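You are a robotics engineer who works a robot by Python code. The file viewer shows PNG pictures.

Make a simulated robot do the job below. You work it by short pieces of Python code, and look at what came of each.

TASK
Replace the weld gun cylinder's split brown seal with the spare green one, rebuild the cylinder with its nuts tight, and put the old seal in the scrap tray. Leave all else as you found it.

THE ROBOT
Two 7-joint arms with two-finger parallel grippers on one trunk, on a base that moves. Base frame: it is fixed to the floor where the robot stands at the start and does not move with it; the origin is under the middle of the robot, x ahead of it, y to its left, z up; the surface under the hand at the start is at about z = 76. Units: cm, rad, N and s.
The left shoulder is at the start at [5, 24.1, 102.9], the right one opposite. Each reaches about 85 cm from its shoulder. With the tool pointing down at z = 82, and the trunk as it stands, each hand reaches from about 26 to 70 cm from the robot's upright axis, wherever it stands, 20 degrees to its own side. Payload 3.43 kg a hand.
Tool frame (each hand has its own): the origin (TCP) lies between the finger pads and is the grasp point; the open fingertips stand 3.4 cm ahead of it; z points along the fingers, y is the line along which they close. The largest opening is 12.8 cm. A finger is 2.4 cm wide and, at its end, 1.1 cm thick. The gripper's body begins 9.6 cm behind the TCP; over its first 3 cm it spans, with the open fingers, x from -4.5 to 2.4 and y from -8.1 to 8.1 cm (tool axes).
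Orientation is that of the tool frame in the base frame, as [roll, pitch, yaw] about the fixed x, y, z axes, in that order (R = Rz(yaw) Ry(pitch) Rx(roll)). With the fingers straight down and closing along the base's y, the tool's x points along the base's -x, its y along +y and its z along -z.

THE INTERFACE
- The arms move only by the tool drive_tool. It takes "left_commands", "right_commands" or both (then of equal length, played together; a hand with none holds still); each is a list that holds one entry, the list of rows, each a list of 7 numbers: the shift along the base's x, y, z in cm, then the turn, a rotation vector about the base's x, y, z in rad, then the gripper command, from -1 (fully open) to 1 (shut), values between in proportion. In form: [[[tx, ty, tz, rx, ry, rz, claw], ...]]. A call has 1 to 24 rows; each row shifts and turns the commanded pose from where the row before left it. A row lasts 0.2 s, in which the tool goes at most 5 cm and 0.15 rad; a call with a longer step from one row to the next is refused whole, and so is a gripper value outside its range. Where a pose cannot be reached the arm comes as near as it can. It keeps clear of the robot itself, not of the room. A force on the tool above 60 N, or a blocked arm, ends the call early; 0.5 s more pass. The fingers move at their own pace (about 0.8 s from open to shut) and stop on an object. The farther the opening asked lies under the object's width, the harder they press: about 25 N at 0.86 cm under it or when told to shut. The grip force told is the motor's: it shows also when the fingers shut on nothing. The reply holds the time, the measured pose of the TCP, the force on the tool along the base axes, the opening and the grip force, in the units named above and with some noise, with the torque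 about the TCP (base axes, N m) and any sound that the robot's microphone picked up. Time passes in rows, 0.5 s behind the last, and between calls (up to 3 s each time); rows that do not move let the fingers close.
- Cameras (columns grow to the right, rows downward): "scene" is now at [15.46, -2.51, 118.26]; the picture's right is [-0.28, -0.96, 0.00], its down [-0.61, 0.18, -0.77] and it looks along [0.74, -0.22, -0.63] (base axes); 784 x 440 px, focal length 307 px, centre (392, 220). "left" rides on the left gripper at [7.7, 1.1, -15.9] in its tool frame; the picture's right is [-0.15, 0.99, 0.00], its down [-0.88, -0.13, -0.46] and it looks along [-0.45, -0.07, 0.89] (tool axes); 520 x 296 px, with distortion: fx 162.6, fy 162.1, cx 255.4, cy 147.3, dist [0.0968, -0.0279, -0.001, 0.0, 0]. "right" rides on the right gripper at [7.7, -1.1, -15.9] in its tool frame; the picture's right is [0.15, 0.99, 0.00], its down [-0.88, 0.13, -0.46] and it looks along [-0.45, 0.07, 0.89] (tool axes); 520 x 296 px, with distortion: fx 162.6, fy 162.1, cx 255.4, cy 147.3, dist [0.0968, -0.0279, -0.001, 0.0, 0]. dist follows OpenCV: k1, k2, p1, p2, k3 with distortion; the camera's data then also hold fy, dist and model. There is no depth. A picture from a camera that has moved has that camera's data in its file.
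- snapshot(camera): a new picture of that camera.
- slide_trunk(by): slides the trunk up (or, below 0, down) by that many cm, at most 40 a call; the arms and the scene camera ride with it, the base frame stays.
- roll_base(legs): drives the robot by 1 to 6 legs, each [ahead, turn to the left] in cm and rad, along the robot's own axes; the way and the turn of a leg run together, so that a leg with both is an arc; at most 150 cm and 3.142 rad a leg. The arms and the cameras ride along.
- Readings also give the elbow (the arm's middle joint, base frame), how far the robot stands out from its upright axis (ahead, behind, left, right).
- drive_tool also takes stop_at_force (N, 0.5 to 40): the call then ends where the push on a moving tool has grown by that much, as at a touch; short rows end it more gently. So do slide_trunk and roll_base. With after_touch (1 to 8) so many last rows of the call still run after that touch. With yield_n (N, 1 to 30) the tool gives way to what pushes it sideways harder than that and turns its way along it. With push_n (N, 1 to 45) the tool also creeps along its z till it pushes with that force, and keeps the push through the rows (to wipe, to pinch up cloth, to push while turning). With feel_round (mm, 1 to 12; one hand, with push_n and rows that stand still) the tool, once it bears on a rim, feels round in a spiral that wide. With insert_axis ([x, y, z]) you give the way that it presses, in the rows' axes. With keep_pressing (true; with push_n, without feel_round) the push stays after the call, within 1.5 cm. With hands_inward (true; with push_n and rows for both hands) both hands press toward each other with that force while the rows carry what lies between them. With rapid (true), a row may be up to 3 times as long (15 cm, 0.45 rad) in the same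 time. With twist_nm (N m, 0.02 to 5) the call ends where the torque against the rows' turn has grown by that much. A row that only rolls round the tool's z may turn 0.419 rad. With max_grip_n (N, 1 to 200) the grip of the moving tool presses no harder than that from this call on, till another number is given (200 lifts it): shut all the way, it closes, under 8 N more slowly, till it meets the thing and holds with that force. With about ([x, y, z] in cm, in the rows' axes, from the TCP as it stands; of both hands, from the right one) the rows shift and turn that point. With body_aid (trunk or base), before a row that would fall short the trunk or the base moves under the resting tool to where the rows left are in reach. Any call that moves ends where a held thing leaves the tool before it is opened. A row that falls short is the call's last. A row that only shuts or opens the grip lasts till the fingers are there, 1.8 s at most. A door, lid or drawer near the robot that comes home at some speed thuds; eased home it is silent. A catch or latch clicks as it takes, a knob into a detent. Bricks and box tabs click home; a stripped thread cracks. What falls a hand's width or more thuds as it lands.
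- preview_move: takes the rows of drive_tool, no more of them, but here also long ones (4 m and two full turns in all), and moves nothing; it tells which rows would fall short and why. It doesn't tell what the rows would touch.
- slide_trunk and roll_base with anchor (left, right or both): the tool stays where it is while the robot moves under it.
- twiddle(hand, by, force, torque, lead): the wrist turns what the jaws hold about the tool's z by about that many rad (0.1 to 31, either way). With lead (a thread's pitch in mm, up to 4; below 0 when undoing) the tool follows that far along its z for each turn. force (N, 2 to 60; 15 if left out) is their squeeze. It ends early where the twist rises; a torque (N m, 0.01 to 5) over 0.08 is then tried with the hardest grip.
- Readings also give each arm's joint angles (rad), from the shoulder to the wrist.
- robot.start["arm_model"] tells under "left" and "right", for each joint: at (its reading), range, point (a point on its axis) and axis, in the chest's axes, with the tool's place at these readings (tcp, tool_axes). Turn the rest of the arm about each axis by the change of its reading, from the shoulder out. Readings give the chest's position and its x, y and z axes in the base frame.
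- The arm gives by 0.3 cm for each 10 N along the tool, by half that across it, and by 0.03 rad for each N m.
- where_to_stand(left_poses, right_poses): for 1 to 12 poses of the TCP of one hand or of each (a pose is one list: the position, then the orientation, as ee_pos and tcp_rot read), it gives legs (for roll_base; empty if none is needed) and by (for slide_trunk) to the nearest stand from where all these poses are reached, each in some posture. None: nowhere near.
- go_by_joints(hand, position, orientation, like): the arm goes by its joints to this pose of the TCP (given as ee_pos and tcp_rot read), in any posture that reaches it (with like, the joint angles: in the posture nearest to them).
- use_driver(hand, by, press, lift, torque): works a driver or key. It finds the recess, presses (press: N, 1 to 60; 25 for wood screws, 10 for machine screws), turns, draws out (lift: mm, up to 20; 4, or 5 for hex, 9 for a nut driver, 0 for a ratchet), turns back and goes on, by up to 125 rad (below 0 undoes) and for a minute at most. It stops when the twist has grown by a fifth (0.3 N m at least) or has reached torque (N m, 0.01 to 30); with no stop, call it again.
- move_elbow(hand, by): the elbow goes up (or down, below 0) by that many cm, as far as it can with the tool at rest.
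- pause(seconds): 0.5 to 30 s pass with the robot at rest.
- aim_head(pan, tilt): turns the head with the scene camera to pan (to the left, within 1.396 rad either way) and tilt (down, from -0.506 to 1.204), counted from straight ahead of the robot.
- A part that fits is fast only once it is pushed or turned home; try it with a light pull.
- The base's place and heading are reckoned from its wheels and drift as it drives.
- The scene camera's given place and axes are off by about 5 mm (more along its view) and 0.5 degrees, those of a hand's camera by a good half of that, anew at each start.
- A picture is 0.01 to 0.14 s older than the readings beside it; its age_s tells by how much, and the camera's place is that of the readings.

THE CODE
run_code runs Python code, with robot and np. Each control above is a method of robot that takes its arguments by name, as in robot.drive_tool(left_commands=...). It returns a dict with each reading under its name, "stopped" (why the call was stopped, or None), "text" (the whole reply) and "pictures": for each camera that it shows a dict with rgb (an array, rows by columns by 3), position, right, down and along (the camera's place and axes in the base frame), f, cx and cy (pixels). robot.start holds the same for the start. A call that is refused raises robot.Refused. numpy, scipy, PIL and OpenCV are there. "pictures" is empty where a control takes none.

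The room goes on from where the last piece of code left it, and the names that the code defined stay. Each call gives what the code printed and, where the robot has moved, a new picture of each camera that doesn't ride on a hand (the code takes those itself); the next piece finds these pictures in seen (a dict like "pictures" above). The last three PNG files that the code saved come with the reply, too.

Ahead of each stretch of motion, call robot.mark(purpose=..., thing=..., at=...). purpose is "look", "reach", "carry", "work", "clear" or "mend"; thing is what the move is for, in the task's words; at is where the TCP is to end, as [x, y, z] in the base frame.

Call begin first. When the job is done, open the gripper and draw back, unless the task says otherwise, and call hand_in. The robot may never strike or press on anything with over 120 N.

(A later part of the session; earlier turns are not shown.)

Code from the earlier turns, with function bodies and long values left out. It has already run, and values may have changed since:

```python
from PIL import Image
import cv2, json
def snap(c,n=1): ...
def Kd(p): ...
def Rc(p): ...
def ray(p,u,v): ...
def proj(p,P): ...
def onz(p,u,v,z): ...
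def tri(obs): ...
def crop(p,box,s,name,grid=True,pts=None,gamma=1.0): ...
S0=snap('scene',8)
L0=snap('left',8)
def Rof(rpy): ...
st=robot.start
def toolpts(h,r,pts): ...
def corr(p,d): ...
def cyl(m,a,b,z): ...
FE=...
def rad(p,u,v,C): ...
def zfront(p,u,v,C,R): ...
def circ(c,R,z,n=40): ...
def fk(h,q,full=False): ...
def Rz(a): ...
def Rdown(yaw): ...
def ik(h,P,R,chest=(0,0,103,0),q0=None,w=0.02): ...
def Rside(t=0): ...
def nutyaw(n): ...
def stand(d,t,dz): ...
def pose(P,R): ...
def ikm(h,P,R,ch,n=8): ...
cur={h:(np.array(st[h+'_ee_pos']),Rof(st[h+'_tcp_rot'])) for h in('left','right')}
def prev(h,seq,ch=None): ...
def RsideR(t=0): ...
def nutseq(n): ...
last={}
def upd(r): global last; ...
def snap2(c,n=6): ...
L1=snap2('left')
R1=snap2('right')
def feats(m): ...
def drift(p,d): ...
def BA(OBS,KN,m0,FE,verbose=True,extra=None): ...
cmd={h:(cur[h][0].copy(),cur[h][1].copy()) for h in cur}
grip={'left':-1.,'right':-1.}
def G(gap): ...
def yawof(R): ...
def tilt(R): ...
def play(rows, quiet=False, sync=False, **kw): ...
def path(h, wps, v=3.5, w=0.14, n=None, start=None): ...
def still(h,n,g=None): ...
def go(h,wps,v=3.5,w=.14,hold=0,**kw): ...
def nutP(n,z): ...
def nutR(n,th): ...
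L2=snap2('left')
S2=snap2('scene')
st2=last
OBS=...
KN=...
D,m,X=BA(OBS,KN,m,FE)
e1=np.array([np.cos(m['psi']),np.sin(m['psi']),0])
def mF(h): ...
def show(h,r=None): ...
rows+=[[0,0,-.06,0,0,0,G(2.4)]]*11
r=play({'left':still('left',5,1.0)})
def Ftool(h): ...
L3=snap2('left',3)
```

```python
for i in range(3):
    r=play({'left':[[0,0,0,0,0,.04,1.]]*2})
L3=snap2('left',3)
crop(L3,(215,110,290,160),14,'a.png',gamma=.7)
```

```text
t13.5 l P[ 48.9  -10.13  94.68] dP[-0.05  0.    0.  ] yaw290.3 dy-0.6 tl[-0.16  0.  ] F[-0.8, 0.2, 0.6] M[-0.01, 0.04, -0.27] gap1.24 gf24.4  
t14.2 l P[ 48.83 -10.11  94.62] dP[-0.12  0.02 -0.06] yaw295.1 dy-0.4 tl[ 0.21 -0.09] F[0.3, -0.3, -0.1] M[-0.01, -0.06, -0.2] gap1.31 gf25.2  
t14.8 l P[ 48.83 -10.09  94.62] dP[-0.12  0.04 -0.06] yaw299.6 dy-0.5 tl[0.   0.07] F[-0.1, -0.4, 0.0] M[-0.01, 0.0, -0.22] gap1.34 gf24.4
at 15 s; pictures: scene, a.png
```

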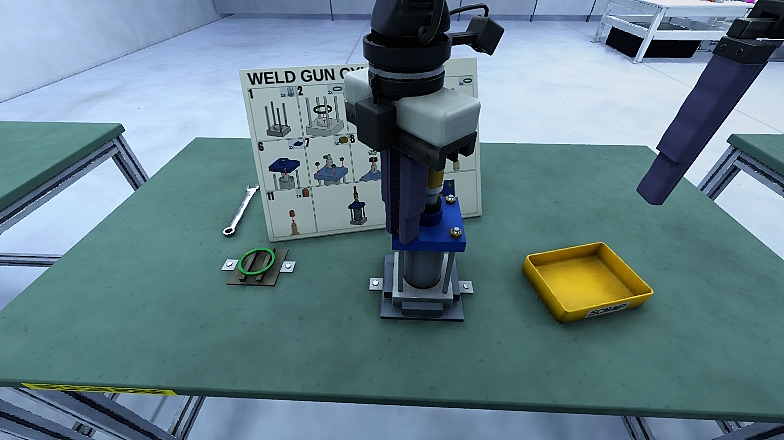

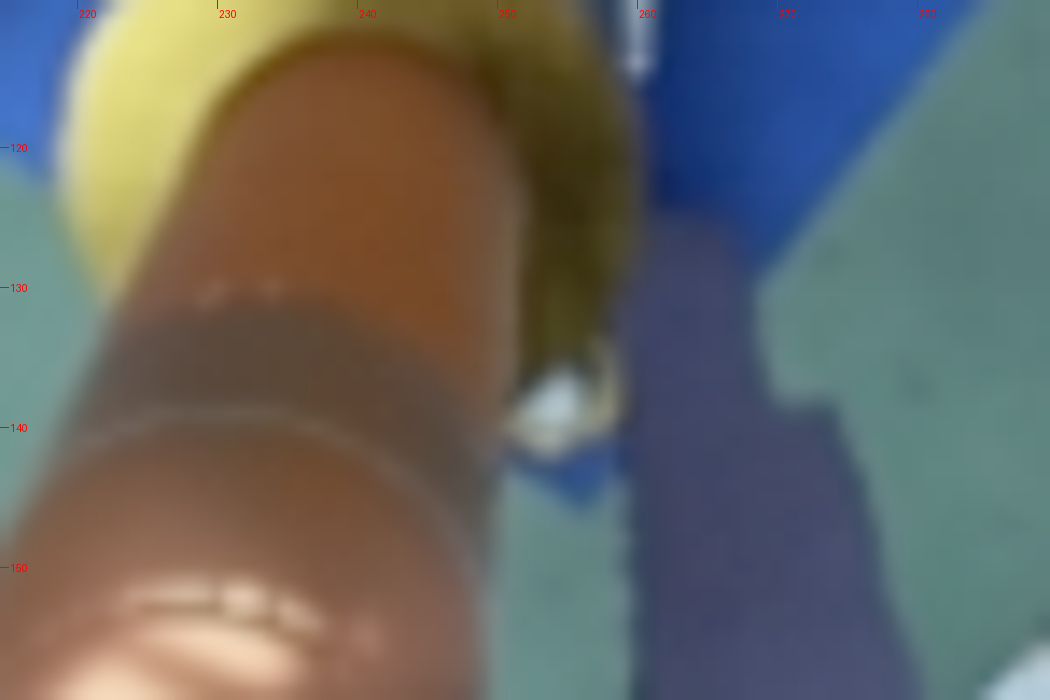

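```python
S3=snap2('scene',10);Sc=corr(S3,D['scene'])
crop(S3,(212,175,272,245),17,'a.png')
def topview(p,c,z,size,res=.02,yaw=0,gamma=1.):
    # picture of the plane z: up = direction yaw, left = its left
    nx,ny=int(size[0]/res),int(size[1]/res)
    a=(np.arange(nx)[::-1]-nx/2+.5)*res;b=(np.arange(ny)[::-1]-ny/2+.5)*res
    A,B=np.meshgrid(a,b,indexing='ij');cs,sn=np.cos(yaw),np.sin(yaw)
    P=np.stack([c[0]+cs*A-sn*B,c[1]+sn*A+cs*B,np.full_like(A,z)],-1).reshape(-1,3)
    Q=(P-p['position'])@Rc(p).T;x=Q[:,0]/Q[:,2];y=Q[:,1]/Q[:,2];K,d=Kd(p);r2=x*x+y*y;k=1+d[0]*r2+d[1]*r2*r2
    u=K[0,0]*(x*k+2*d[2]*x*y)+K[0,2];v=K[1,1]*(y*k+d[2]*(r2+2*y*y))+K[1,2]
    rgb=(255*(p['rgb']/255.)**gamma).astype(np.uint8)
    im=cv2.remap(rgb,u.reshape(nx,ny).astype('f4'),v.reshape(nx,ny).astype('f4'),cv2.INTER_CUBIC)
    from PIL import ImageDraw
    I=Image.fromarray(im);dr=ImageDraw.Draw(I)
    for i in range(-int(size[0]/2),int(size[0]/2)+1):
        for j in range(-int(size[1]/2),int(size[1]/2)+1):
            yy=nx/2-i/res;xx=ny/2-j/res; s=6 if i==0 and j==0 else 2
            dr.line([(xx-s,yy),(xx+s,yy)],fill=(255,0,0));dr.line([(xx,yy-s),(xx,yy+s)],fill=(255,0,0))
        dr.text((2,nx/2-i/res-5),str(i),fill=(255,255,0))
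    for j in range(-int(size[1]/2),int(size[1]/2)+1): dr.text((ny/2-j/res-3,2),str(j),fill=(255,255,0))
    return I
def side(ims,name):
    W=Image.new('RGB',(sum(i.width for i in ims),max(i.height for i in ims)));x=0
    for i in ims: W.paste(i,(x,0));x+=i.width
    W.save(name)
side([topview(p,(78,19),76.6,(22,8),.02) for p in (Sc,drift(corr(S0,D['scene']),D['drift']),corr(L1,D['left']))],'b.png')
```

```text
at 15 s; pictures: a.png, b.png
```

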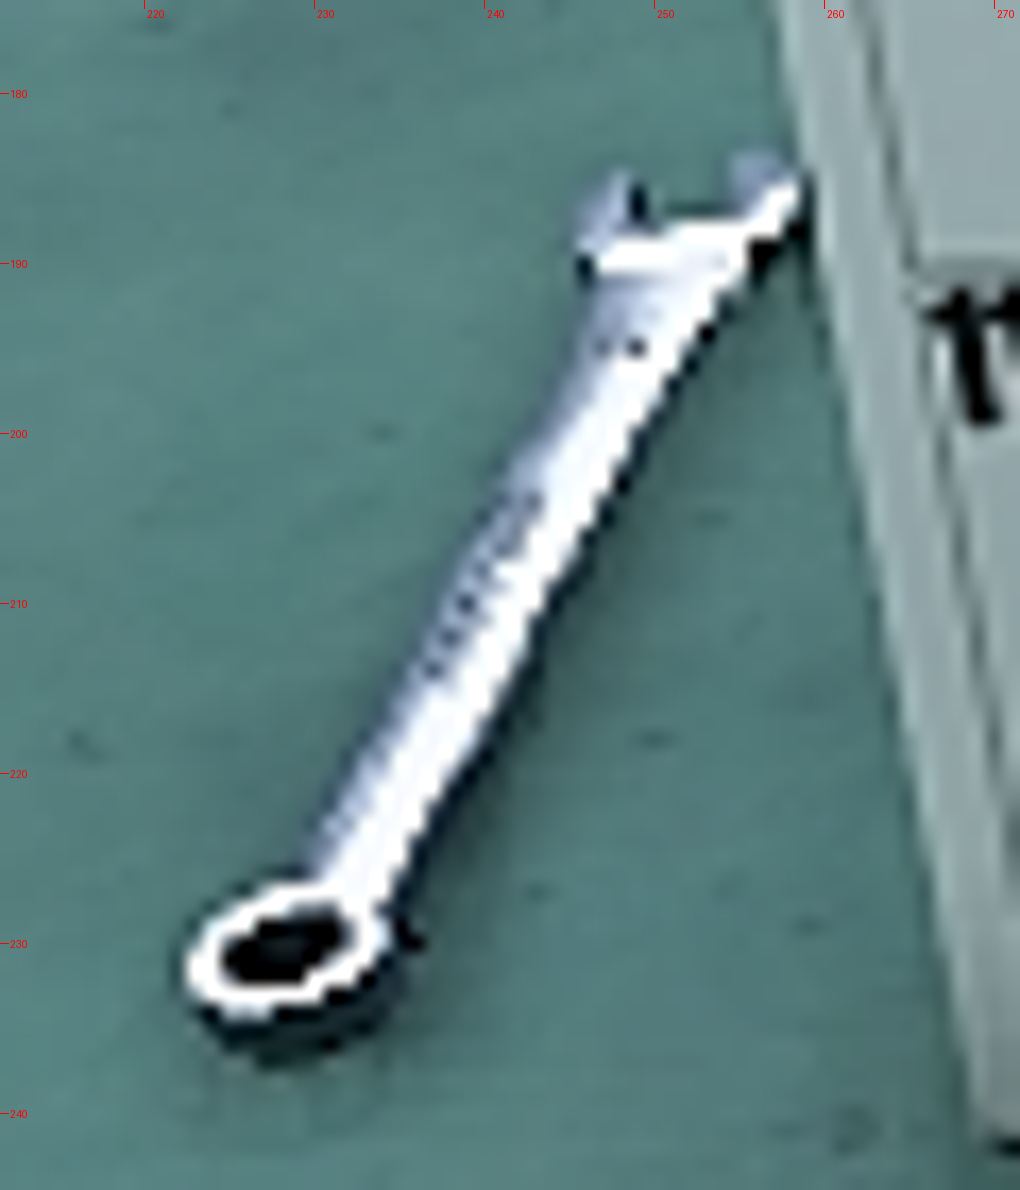

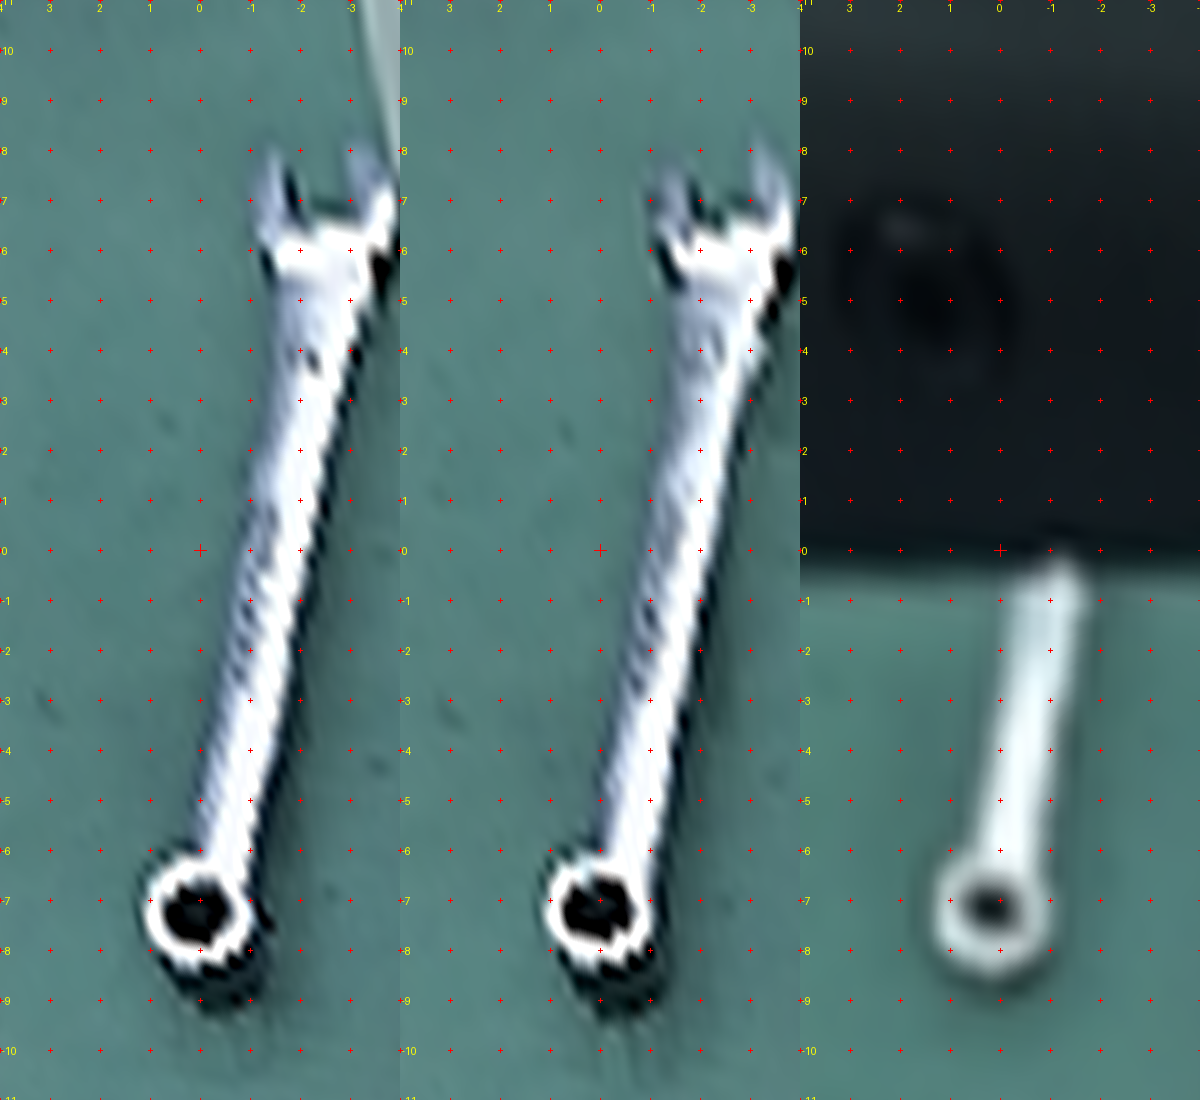

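```python
r=play({'left':[[0,0,0,0,0,-.14,1.],[0,0,0,0,0,-.13,1.],[0,0,0,0,0,0,1.],[0,0,0,0,0,0,1.],[0,0,0,0,0,.41,1.],[0,0,0,0,0,.405,1.]]})
L3=snap2('left',3)
crop(L3,(215,110,290,160),14,'a.png',gamma=.7)
```

```text
t16.4 l P[ 48.86 -10.11  94.62] dP[-0.09  0.02 -0.06] yaw331.2 dy-0.2 tl[-0.03  0.06] F[-0.3, 0.3, -0.6] M[0.04, -0.03, 0.0] gap1.34 gf25.2
at 16 s; pictures: scene, a.png
```

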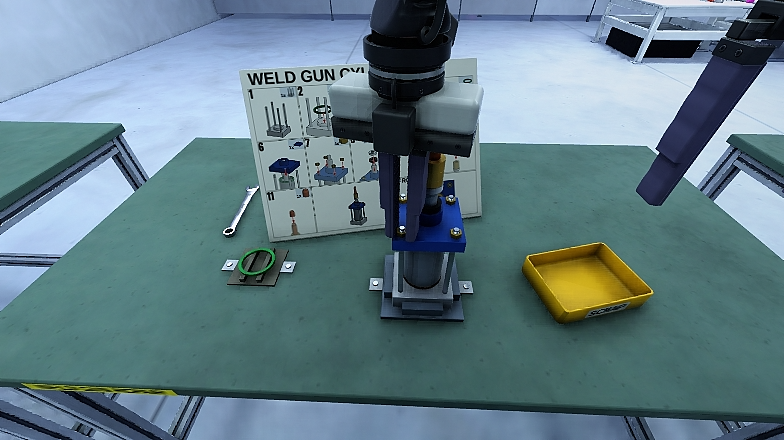

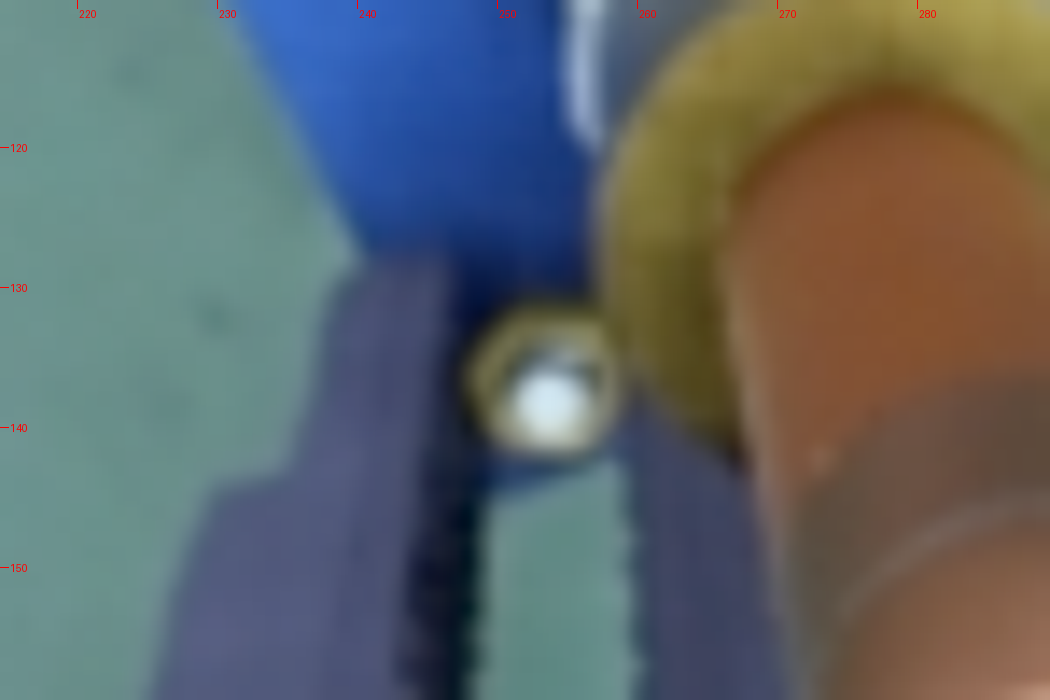

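```python
S4=snap2('scene',6)
side([topview(corr(p,D[p['cam']]),nutP('FL',0),m['zc']+.7,(3,3),.007,m['psi'],.7) for p in (L2,L3,S4)],'a.png')
print(robot.twiddle.__doc__)
```

```text
None
at 16 s; pictures: a.png
```

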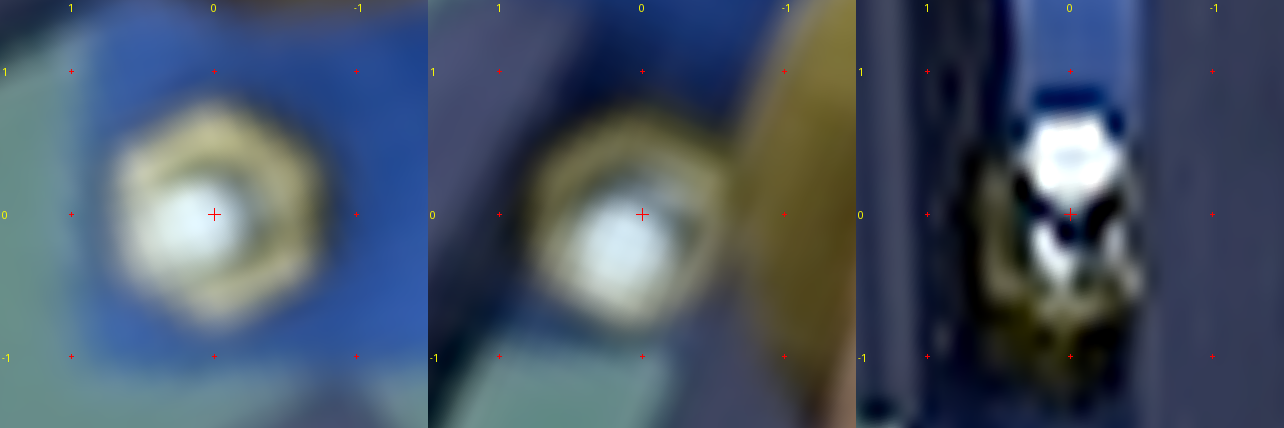

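```python
g=G(2.1)
a=np.radians(285.0-yawof(cur['left'][1]))
r=play({'left':[[0,0,0,0,0,0,g],[0,0,0,0,0,0,g],[0,0,0,0,0,a/2,g],[0,0,0,0,0,a/2,g]]})
r=upd(robot.twiddle(hand='left',by=-0.9,force=60,torque=1.0,lead=-1.25)); cmd['left']=cur['left']; print(r['text'])
L3=snap2('left',3);S4=snap2('scene',3)
side([topview(corr(p,D[p['cam']]),nutP('FL',0),m['zc']+.7,(3,3),.007,m['psi'],.7) for p in (L2,L3,S4)],'a.png')
```

```text
t18.0 l P[ 48.95 -10.05  94.65] dP[ 0.    0.08 -0.03] yaw284.9 dy-0.2 tl[0.07 0.08] F[0.4, 0.4, 0.7] M[0.0, 0.01, 0.0] gap2.13 gf0.0  
time_s: 23.5
left_ee_pos: [48.96, -10.05, 94.65]
left_tcp_rot: [3.139, 0.001, -0.411]
left_force: [0.7, 0.7, 0.0]
left_mean force: [0.04, 0.05, 0.35]
left_moment: [0.01, 0.06, 0.01]
left_finger_gap: 2.08
left_grip_force: 0.1
left_joint angles: [2.138, 0.159, -1.799, 1.499, -1.0, 1.497, 1.044]
left_elbow: [43.88, 19.73, 119.05]
right_ee_pos: [38.7, -38.33, 103.54]
right_tcp_rot: [-3.141, 0.0, 2.938]
right_force: [-0.1, 0.0, -0.9]
right_mean force: [-0.02, -0.01, -0.2]
right_moment: [0.03, 0.0, 0.01]
right_finger_gap: 12.81
right_grip_force: 0.0
right_joint angles: [-0.297, 2.285, 0.7, 1.792, -0.84, 1.669, -2.517]
right_elbow: [10.78, -49.19, 122.95]
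trunk travel left (down, up): [-20.0, 20.1]
robot x, y, heading: [7.66, -0.97, -0.205]
stands out: [52.0, 28.0, 33.2, 54.2]
chest position: [7.72, -0.66, 102.97]
chest axes: [[0.9801, -0.1986, 0.0], [0.1986, 0.9801, 0.0], [0.0, 0.0, 1.0]]
head pan, tilt: [0.0, 0.721]
fingers rolled: -0.908
strokes: 1
at 24 s; pictures: scene, a.png
```

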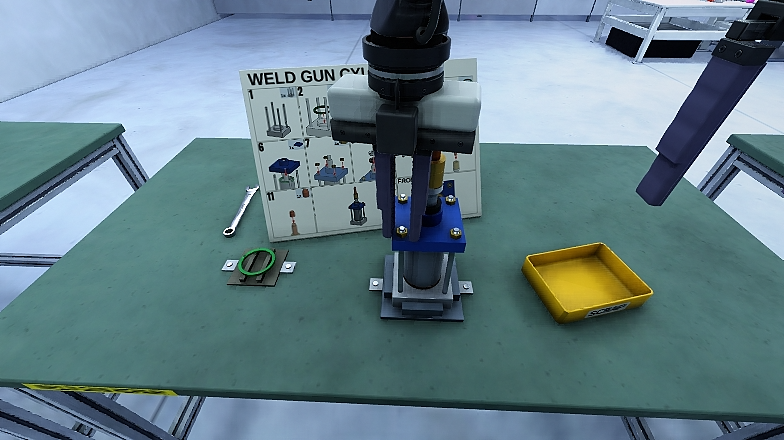

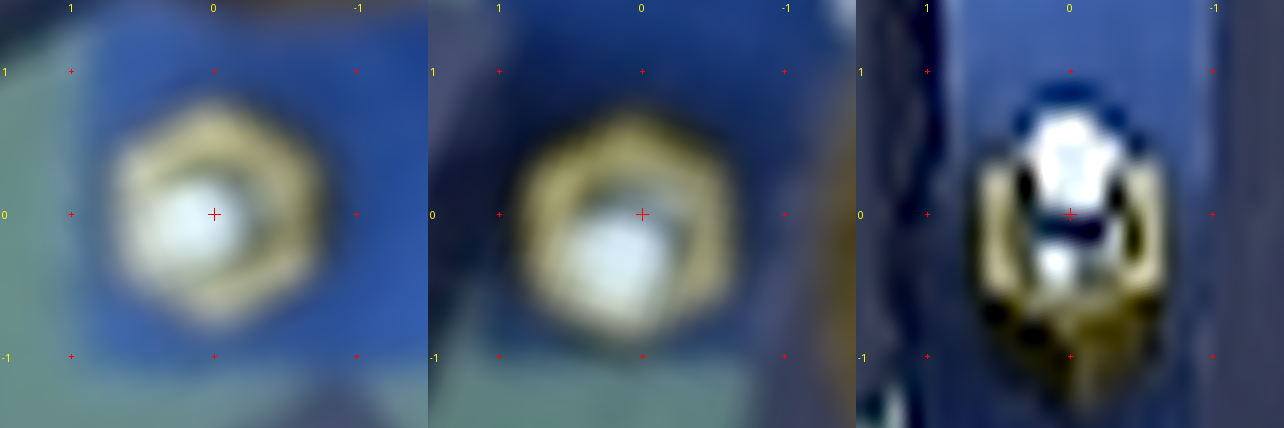

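```python
g=G(2.1);grip['left']=g
a=np.radians(284.0-yawof(cur['left'][1]))
r=play({'left':[[0,0,0,0,0,a/3,g]]*3+still('left',3,1.)})
r=play({'left':[[0,0,0,0,0,.2,1.]]*2},twist_nm=0.42); print(r['text'][:300], r['stopped'])
```

```text
t25.4 l P[ 48.91 -10.04  94.66] dP[-0.05  0.01  0.01] yaw284.5 dy0.5 tl[-0.13 -0.09] F[-0.39, 0.0, 0.38] M[0.0, 0.02, 0.05] gap1.22 gf24.7  
t26.4 l P[ 48.91 -10.04  94.66] dP[-0.05  0.01  0.01] yaw307.0 dy0.1 tl[ 0.1  -0.28] F[-0.5, 0.0, 0.1] M[-0.03, 0.05, -0.09] gap1.4 gf25.2  
time_s: 26.4
left_ee_pos: [48.91, -10.04, 94.66]
left_tcp_rot: [3.14, -0.005, -0.925]
left_force: [-0.5, 0.0, 0.1]
left_moment: [-0.03, 0.05, -0.09]
left_finger_gap: 1.4
left_grip_force: 25.2
left_joint angles: [2.086, 0.173, -1.728, 1.503, -1.061, 1.548, 0.56]
left_elbow: [44.75, 20.07, 117.77]
rig None
at 26 s; pictures: scene
```

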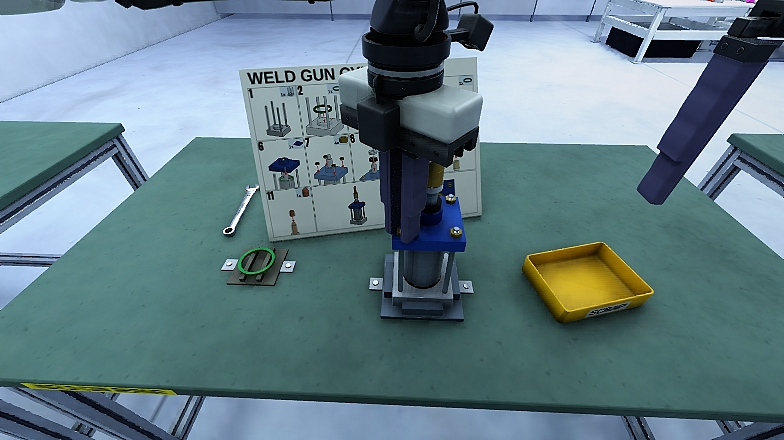

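```python
ysp=np.radians(-9.5)
Psp=np.array([74.5,18.35,79.45])
P0=cur['left'][0]
seq=[(P0+[0,0,3],nutR('FL',5)),([56,10,97],Rdown(np.radians(335))),([68,19,88],Rdown(ysp)),(Psp+[0,0,4],Rdown(ysp)),(Psp,Rdown(ysp))]
print(prev('left',seq)['text'])
print(prev('left',seq+[(Psp+[1.5,0,0],Rdown(ysp))])['text'])
def spanpose(n,az,L=10.7,z=94.7):
    a=np.radians(az)+m['psi']; return nutP(n,z)+L*np.array([np.cos(a),np.sin(a),0]),Rdown(a+np.pi)
for n,azs in [('FL',(100,170)),('BL',(40,110)),('BR',(20,70)),('FR',(140,200))]:
    print(n,prev('left',[(P0+[0,0,3],nutR('FL',5))]+[spanpose(n,a) for a in azs])['text'])
```

```text
every row is in reach
every row is in reach
FL every row is in reach
BL every row is in reach
BR left hand would fall short: row 2, 3 (row 2: the arm would meet the robot's body; short by 2.5 cm and 0.314 rad; another posture of the arm reaches the last pose; with body_aid the robot looks for a place from which the rows are in reach)
FR every row is in reach
at 26 s; pictures: scene
```

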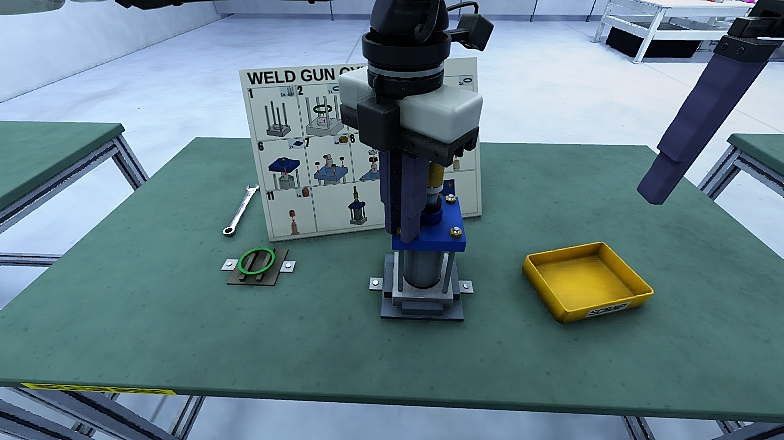

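```python
robot.mark(purpose='reach',thing='spanner',at=[74.5,18.35,79.45])
g=G(3.0)
rows=still('left',2,g);grip['left']=g
rows+=path('left',[(P0+[0,0,3.2],nutR('FL',6),g),([53,3,98.5],Rdown(np.radians(328)),g),([66,18,92],Rdown(ysp),g),([73.3,19.2,84.0],Rdown(ysp),g)])
r=play({'left':rows})
L5=snap2('left',6);S5=snap2('scene',4);st5=last
Image.fromarray(L5['rgb']).resize((1300,740),Image.BICUBIC).save('a.png')
topview(corr(L5,D['left']),(78,16),76.5,(22,14),.018).save('b.png')
```

```text
t30.7 l P[73.19 19.08 83.91] dP[-0.11 -0.12 -0.09] yaw350.4 dy-0.1 tl[0.07 0.08] F[1.0, 0.4, -0.1] M[0.02, -0.02, 0.0] gap2.95 gf0.0
at 31 s; pictures: scene, a.png, b.png
```

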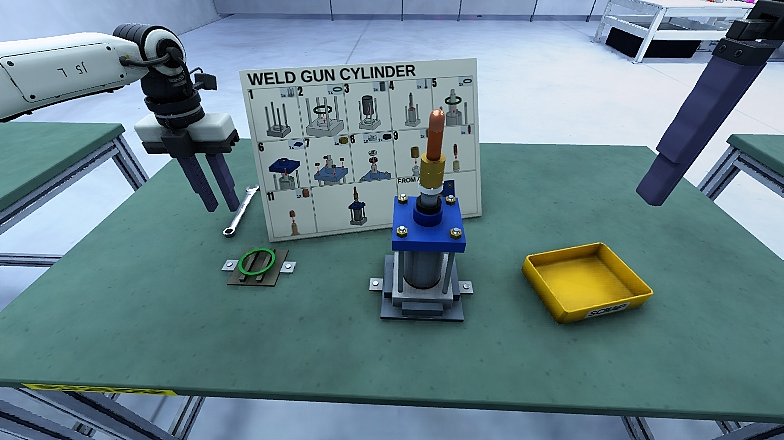

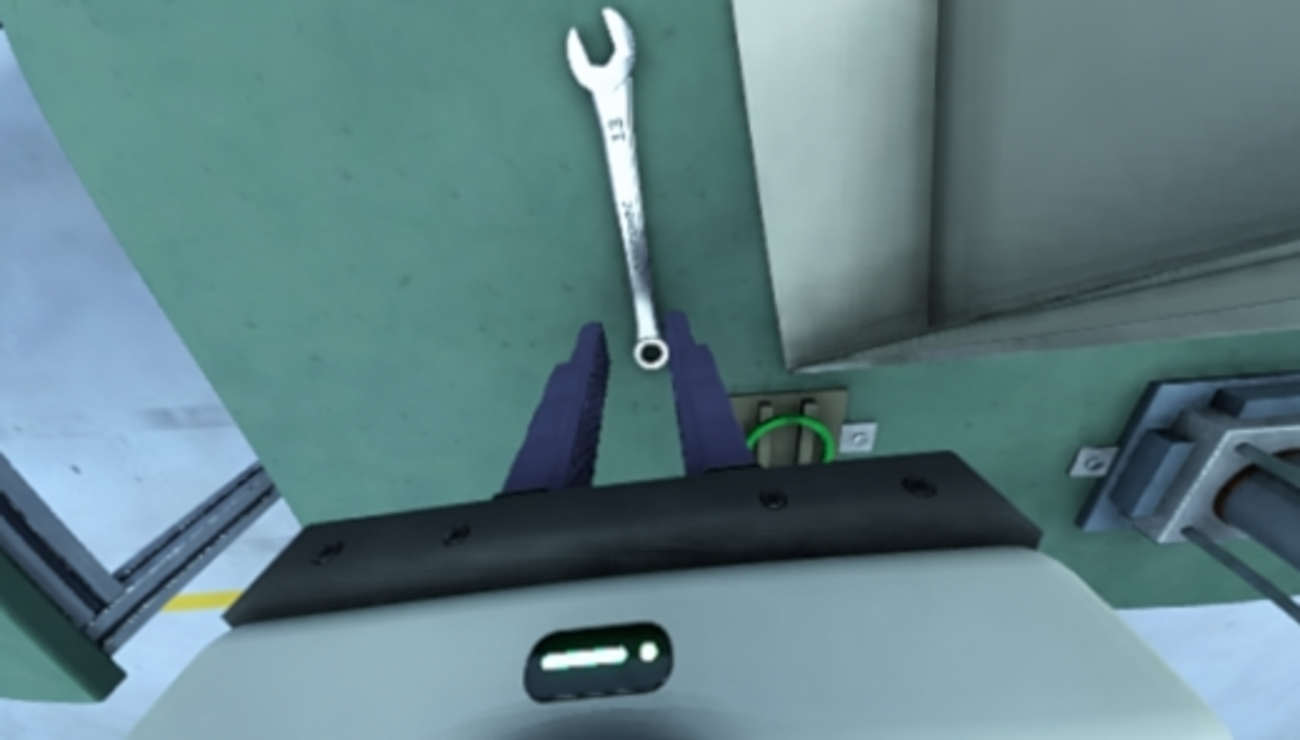

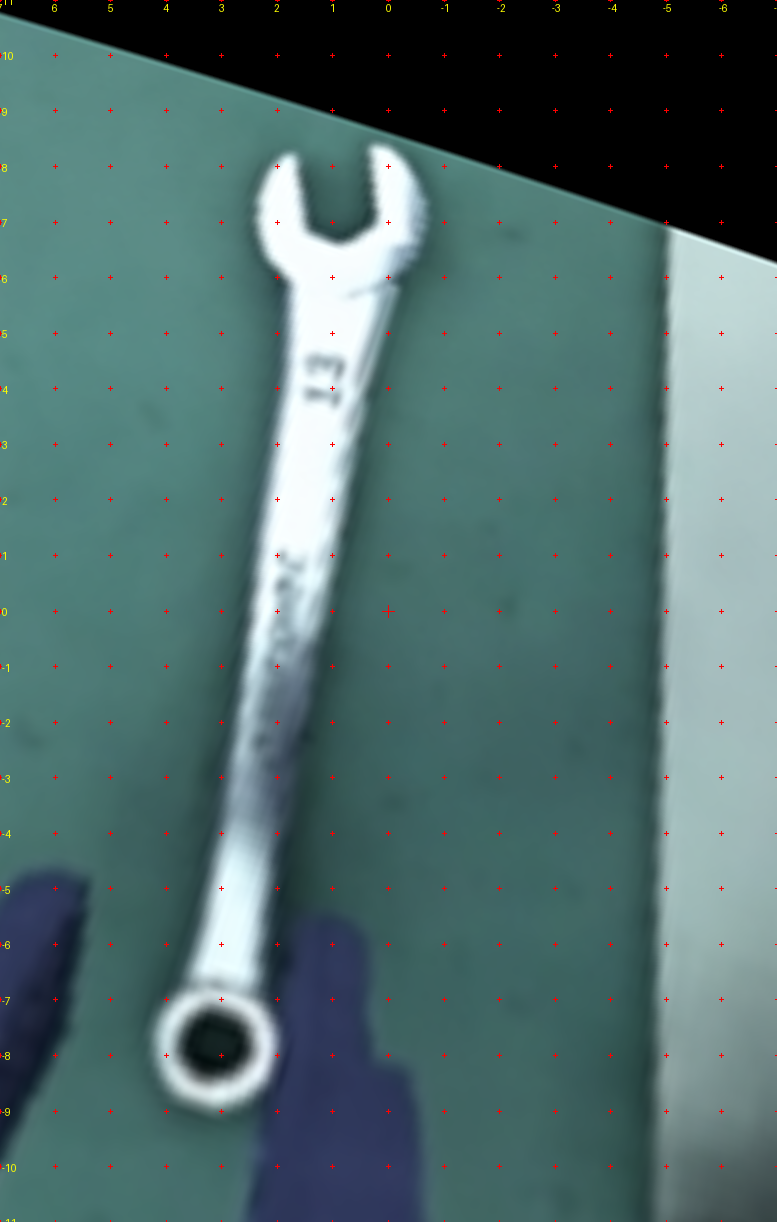

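```python
def sync(h): cmd[h]=(cur[h][0].copy(),cur[h][1].copy())
def show(h,r=None):
    r=r or last; P,R=cur[h]
    ex={k:v for k,v in r.items() if k not in st and k!='pictures' and 'mean force' not in k and 'joints allow' not in k and not k.startswith('stopped')}
    print(f"t{r['time_s']} {h[0]} P{P} dP{P-cmd[h][0]} yaw{yawof(R):.1f} dy{(yawof(R)-yawof(cmd[h][1])+180)%360-180:.1f} tl{tilt(R)} F{r.get(h+'_mean force',r[h+'_force'])} M{r[h+'_moment']} gap{r[h+'_finger_gap']} gf{r[h+'_grip_force']}",('STOP:'+str(r['stopped'])[:110]) if r['stopped'] else '', ex or '')
sync('left')
g=G(2.6)
rows=path('left',[([74.4,18.5,81.5],Rdown(ysp),g),([74.5,18.45,79.75],Rdown(ysp),g)],v=1.2)+[[0,0,-.08,0,0,0,g]]*10
r=play({'left':rows},stop_at_force=3)
L6=snap2('left',3)
topview(corr(L6,D['left']),(78,16),76.5,(22,14),.022).save('b.png')
```

```text
t34.8 l P[74.49 18.63 79.43] dP[0. 0. 0.] yaw350.8 dy0.0 tl[-0.02  0.21] F[-0.5, 0.5, 1.0] M[-0.05, -0.02, 0.01] gap2.68 gf0.1 STOP:stopped in row 14 (left hand): the force on the tool changed by as much as was asked; the commanded pose now l
at 35 s; pictures: scene, b.png
```

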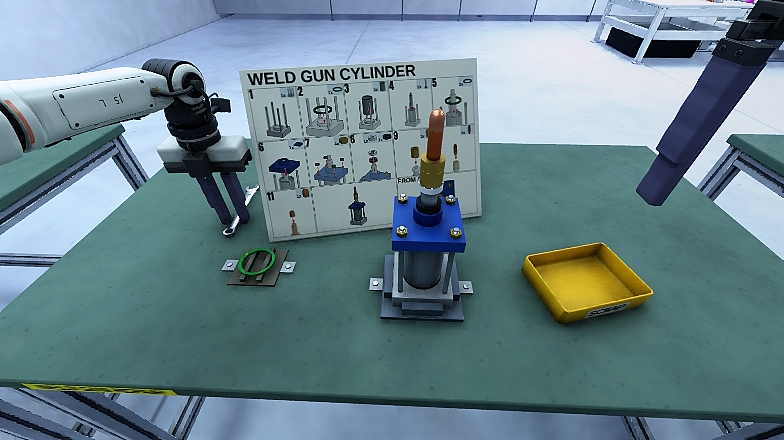

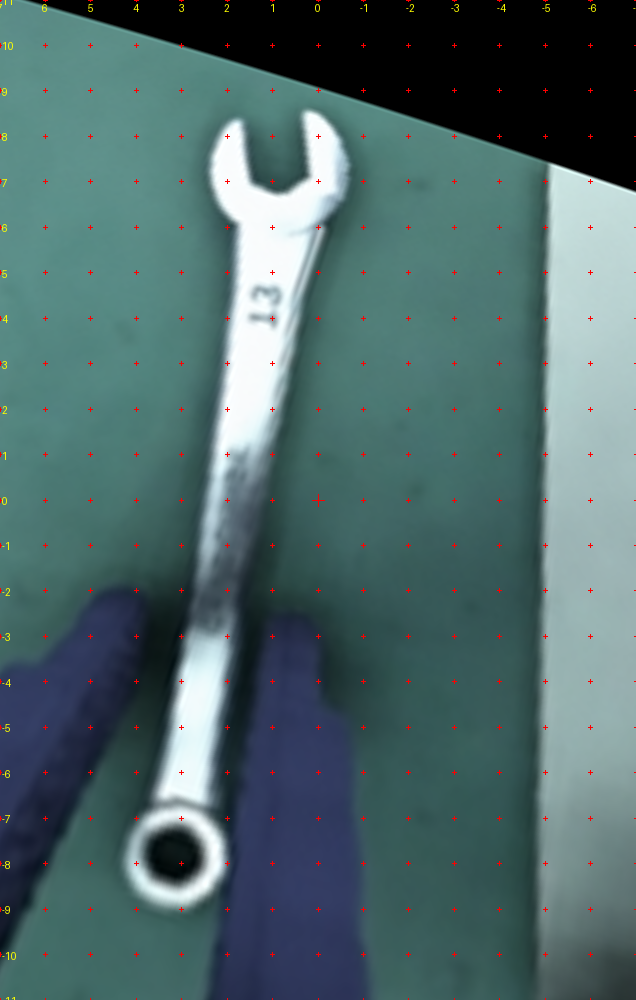

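```python
r=play({'left':[[0,-.1,.03,0,0,0,1.]]+still('left',3,1.)})
SPAN_HOME=(cur['left'][0].copy(),cur['left'][1].copy())
L7=snap2('left',4);st7=last
def toolview(p,r,h,c,zt,size,res=.012,gamma=1.):
    # rectified view in the tool's own frame (x up), plane zt along the tool
    P=np.array(r[h+'_ee_pos']);R=Rof(r[h+'_tcp_rot']);Fl=np.diag([1,-1,-1.])
    q=dict(corr(p,D[p['cam']]));q['position']=Fl@R.T@(q['position']-P)
    for k in('right','down','along'): q[k]=Fl@R.T@q[k]
    return topview(q,c,-zt,size,res,0,gamma),q
im,q=toolview(L7,st7,'left',(6,0),2.9,(14,6),.014);im.save('a.png')
```

```text
t35.6 l P[74.58 18.53 79.58] dP[0.09 0.   0.12] yaw350.8 dy0.0 tl[-0.02  0.21] F[-0.16, -0.22, 0.16] M[-0.01, 0.01, 0.01] gap1.19 gf24.8
at 36 s; pictures: scene, a.png
```

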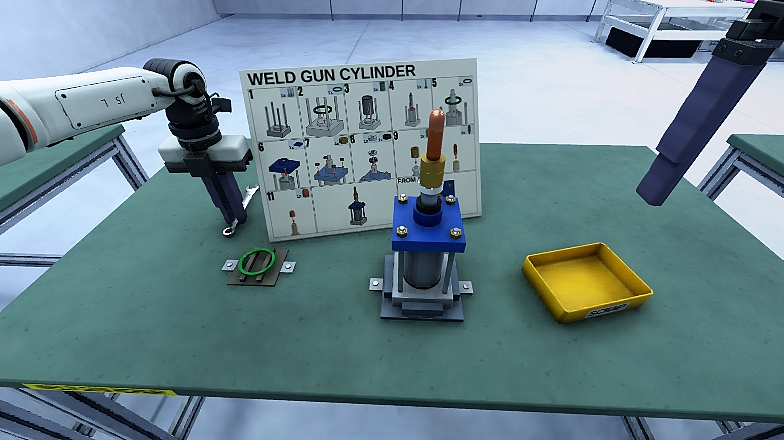

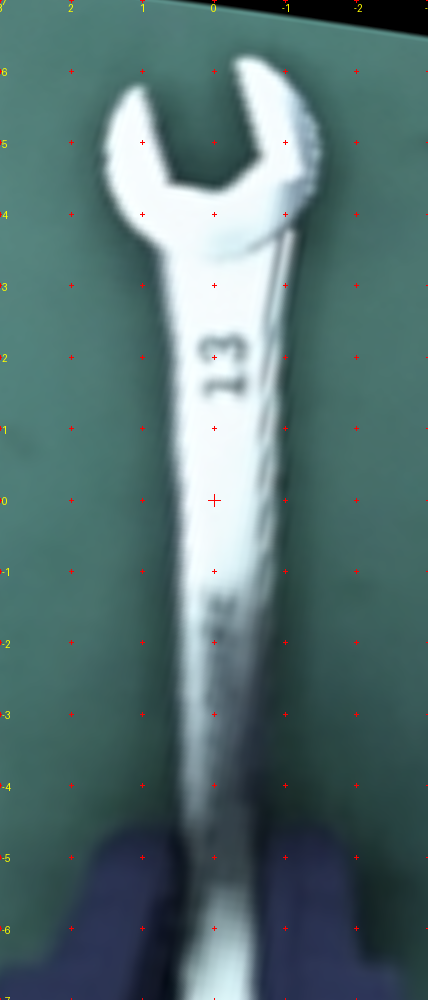

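```python
J=np.array([11.02,0.11,0]);JA=np.radians(15.)
def spose(n,jaz,back=0,z=94.9,side_=0):
    a=np.radians(jaz)+m['psi']; y=a-JA; d=np.array([np.cos(a),np.sin(a),0]); nrm=np.array([-d[1],d[0],0])
    return nutP(n,z)-Rz(y)@J-back*d+side_*nrm,Rdown(y)
P,R=spose('FL',-60,2.4,95.3)
robot.mark(purpose='carry',thing='spanner to the front left nut',at=[float(x) for x in spose('FL',-60)[0]])
sync('left')
r=go('left',[([74.2,19,82.5],Rdown(ysp),1.),([66,20,92],Rdown(ysp),1.),([54,14,97.5],Rdown(np.radians(-45)),1.),(P+[0,1.2,1],R,1.),(P,R,1.)],v=3,w=.12,hold=2)
L8=snap2('left',4);S8=snap2('scene',4);st8=last
ims=[toolview(L8,st8,'left',(12,0),zt,(8,6),.01)[0] for zt in (3.0,last['left_ee_pos'][2]-91.85)]
side(ims,'a.png')
crop(S8,(290,170,470,270),7,'b.png')
```

```text
t39.9 l P[47.96  3.29 95.07] dP[ 0.05  0.04 -0.23] yaw271.1 dy-0.1 tl[-0.32 -0.12] F[-0.35, 0.05, -0.53] M[0.02, 0.03, -0.01] gap1.19 gf24.9
at 40 s; pictures: scene, a.png, b.png
```

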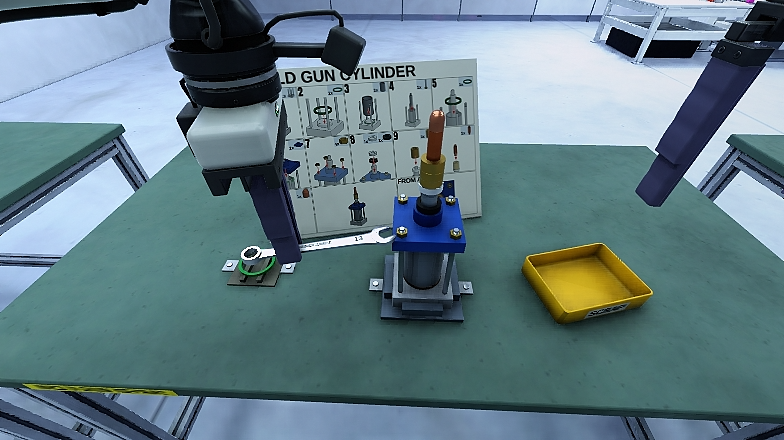

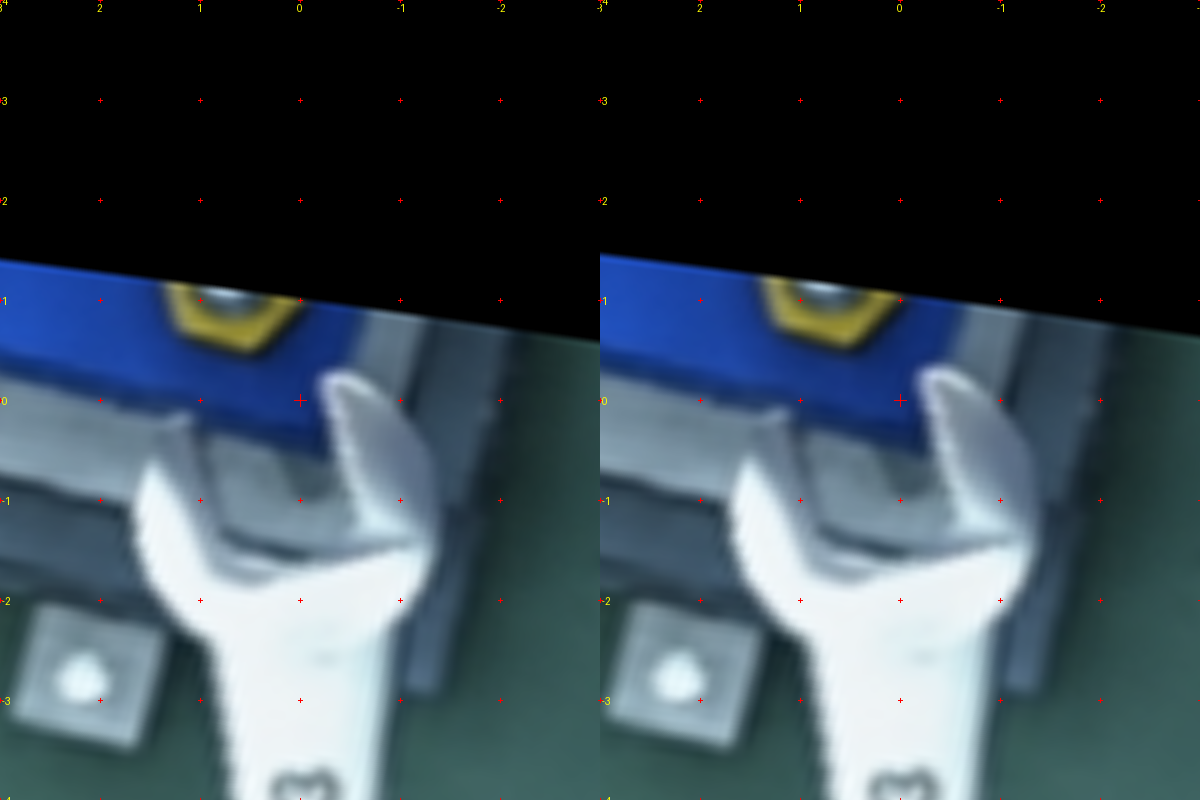

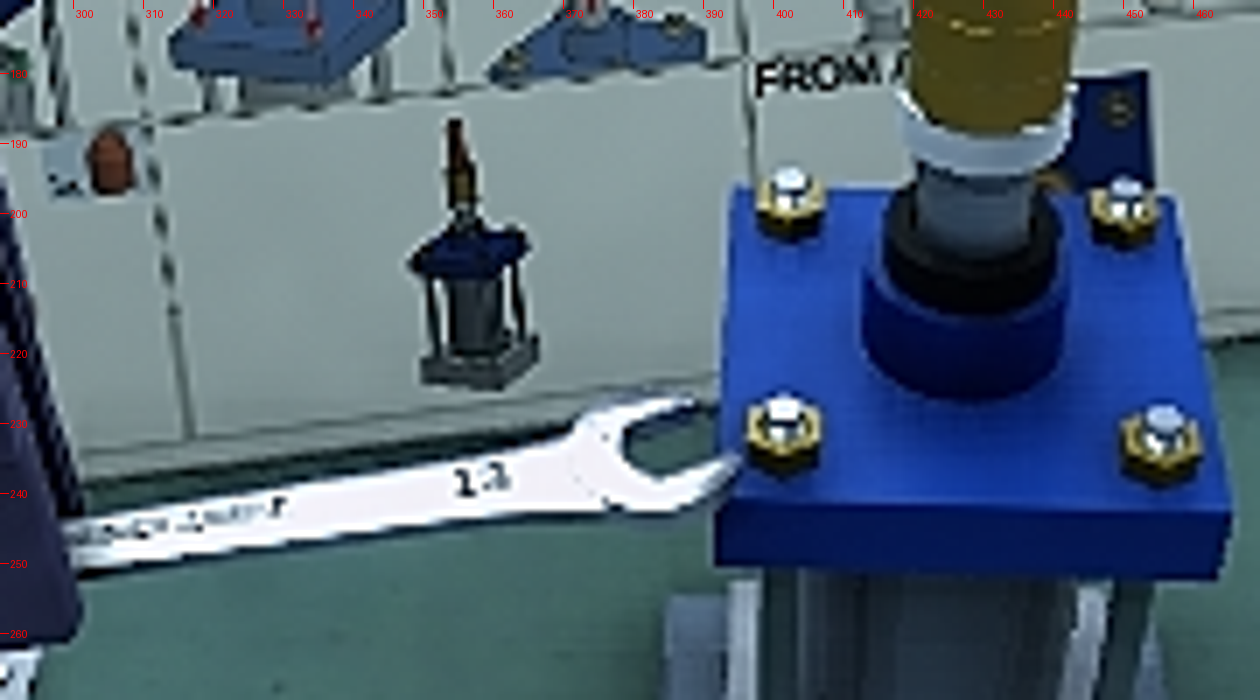

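```python
im,q=toolview(L8,st8,'left',(12,0),3.0,(8,6),.01)
uv=proj(q,[12.25,-0.24,-3.0])[0]
print(tri([(corr(L8,D['left']),*uv),(corr(S8,D['scene']),395.3,234.6)]))
uv=proj(q,[12.52,0.52,-3.0])[0]
print(tri([(corr(L8,D['left']),*uv),(corr(S8,D['scene']),396.6,232.3)]))
print(onz(corr(S8,D['scene']),401.7,228,m['zs']),nutP('FL',0),S8['position'],last['chest position'])
```

```text
(array([47.95, -9.03, 92.11]), [array([-0.1, -0.9]), array([-0.5,  0.1])])
(array([48.76, -9.38, 91.66]), [array([-0.1, -0.8]), array([-0.4,  0.1])])
[ 48.91 -10.09  92.13] [ 48.94 -10.07   0.  ] [ 23.12  -3.85 118.13] [7.9, -0.74, 103.09]
at 40 s; pictures: none, as the robot has not moved
```

```python
robot.mark(purpose='work',thing='front left nut, with the spanner',at=[float(x) for x in spose('FL',-60)[0]])
sync('left');P,R=cmd['left']
a=np.radians(-60)+m['psi'];d=np.array([np.cos(a),np.sin(a),0]);nrm=np.array([-d[1],d[0],0])
rows=[list(d*.3+[0,0,-.17]-.02*nrm)+[0,0,0,1.]]*2+[list(d*.15)+[0,0,0,1.]]*12
r=play({'left':rows},stop_at_force=3);print((cur['left'][0]-P)@d)
def jawpic(name='a.png',box=(350,195,440,255)):
    global Lj,Sj
    Lj=snap2('left',3);Sj=snap2('scene',3)
    side([toolview(Lj,last,'left',(11,0),2.95,(5,6),.008)[0],crop(Sj,box,8,None)],name)
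jawpic()
```

```text
t43.0 l P[48.47  0.93 94.84] dP[-0.12 -0.04  0.11] yaw271.1 dy-0.1 tl[-0.49 -0.01] F[-0.7, 2.2, -0.8] M[0.08, 0.05, -0.1] gap1.19 gf25.1  
2.4083623449060574
at 43 s; pictures: scene, a.png
```

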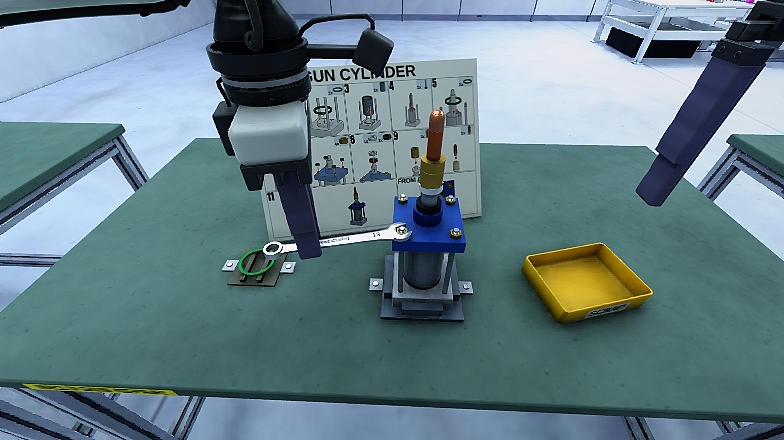

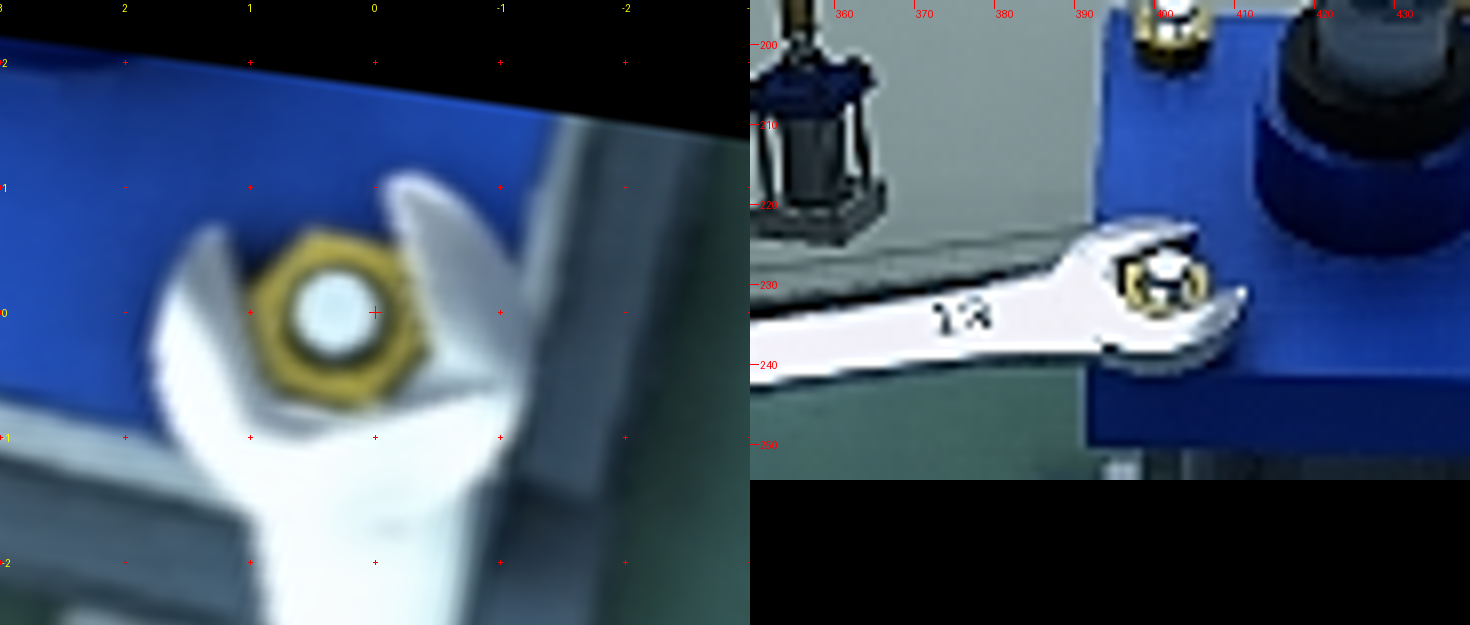

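```python
def arc(h,c,ang,n,g=None,dz=0,start=None):
    P=(start if start is not None else cmd[h][0]).copy();rows=[];c=np.array([c[0],c[1],0.])
    for i in range(n):
        Pn=c+Rz(ang/n)@(P-c)+[0,0,dz/n];rows.append(list(Pn-P)+[0,0,ang/n,grip[h] if g is None else g]);P=Pn
    return rows
def Tq(h,c):
    d=(cur[h][0]-np.array([c[0],c[1],0]))/100;F=mF(h)
    return -(last[h+'_moment'][2]+d[0]*F[1]-d[1]*F[0])
cN=nutP('FL',0)
for i in range(3):
    r=play({'left':arc('left',cN,np.radians(3),5)+still('left',2)},stop_at_force=8);print('T',round(Tq('left',cN),2))
    if r['stopped'] or Tq('left',cN)>.9: break
jawpic()
```

```text
t44.6 l P[47.99  0.84 94.72] dP[-0.03 -0.1  -0.01] yaw274.0 dy-0.1 tl[-0.43 -0.09] F[-1.1, 2.71, -0.58] M[0.11, 0.07, -0.15] gap1.19 gf25.0  
T 0.06
t46.2 l P[47.51  0.89 94.86] dP[0.07 0.01 0.13] yaw276.5 dy-0.6 tl[0.03 0.  ] F[4.62, 1.89, 0.41] M[-0.01, -0.12, -0.44] gap1.21 gf24.7  
T 0.97
at 46 s; pictures: scene, a.png
```

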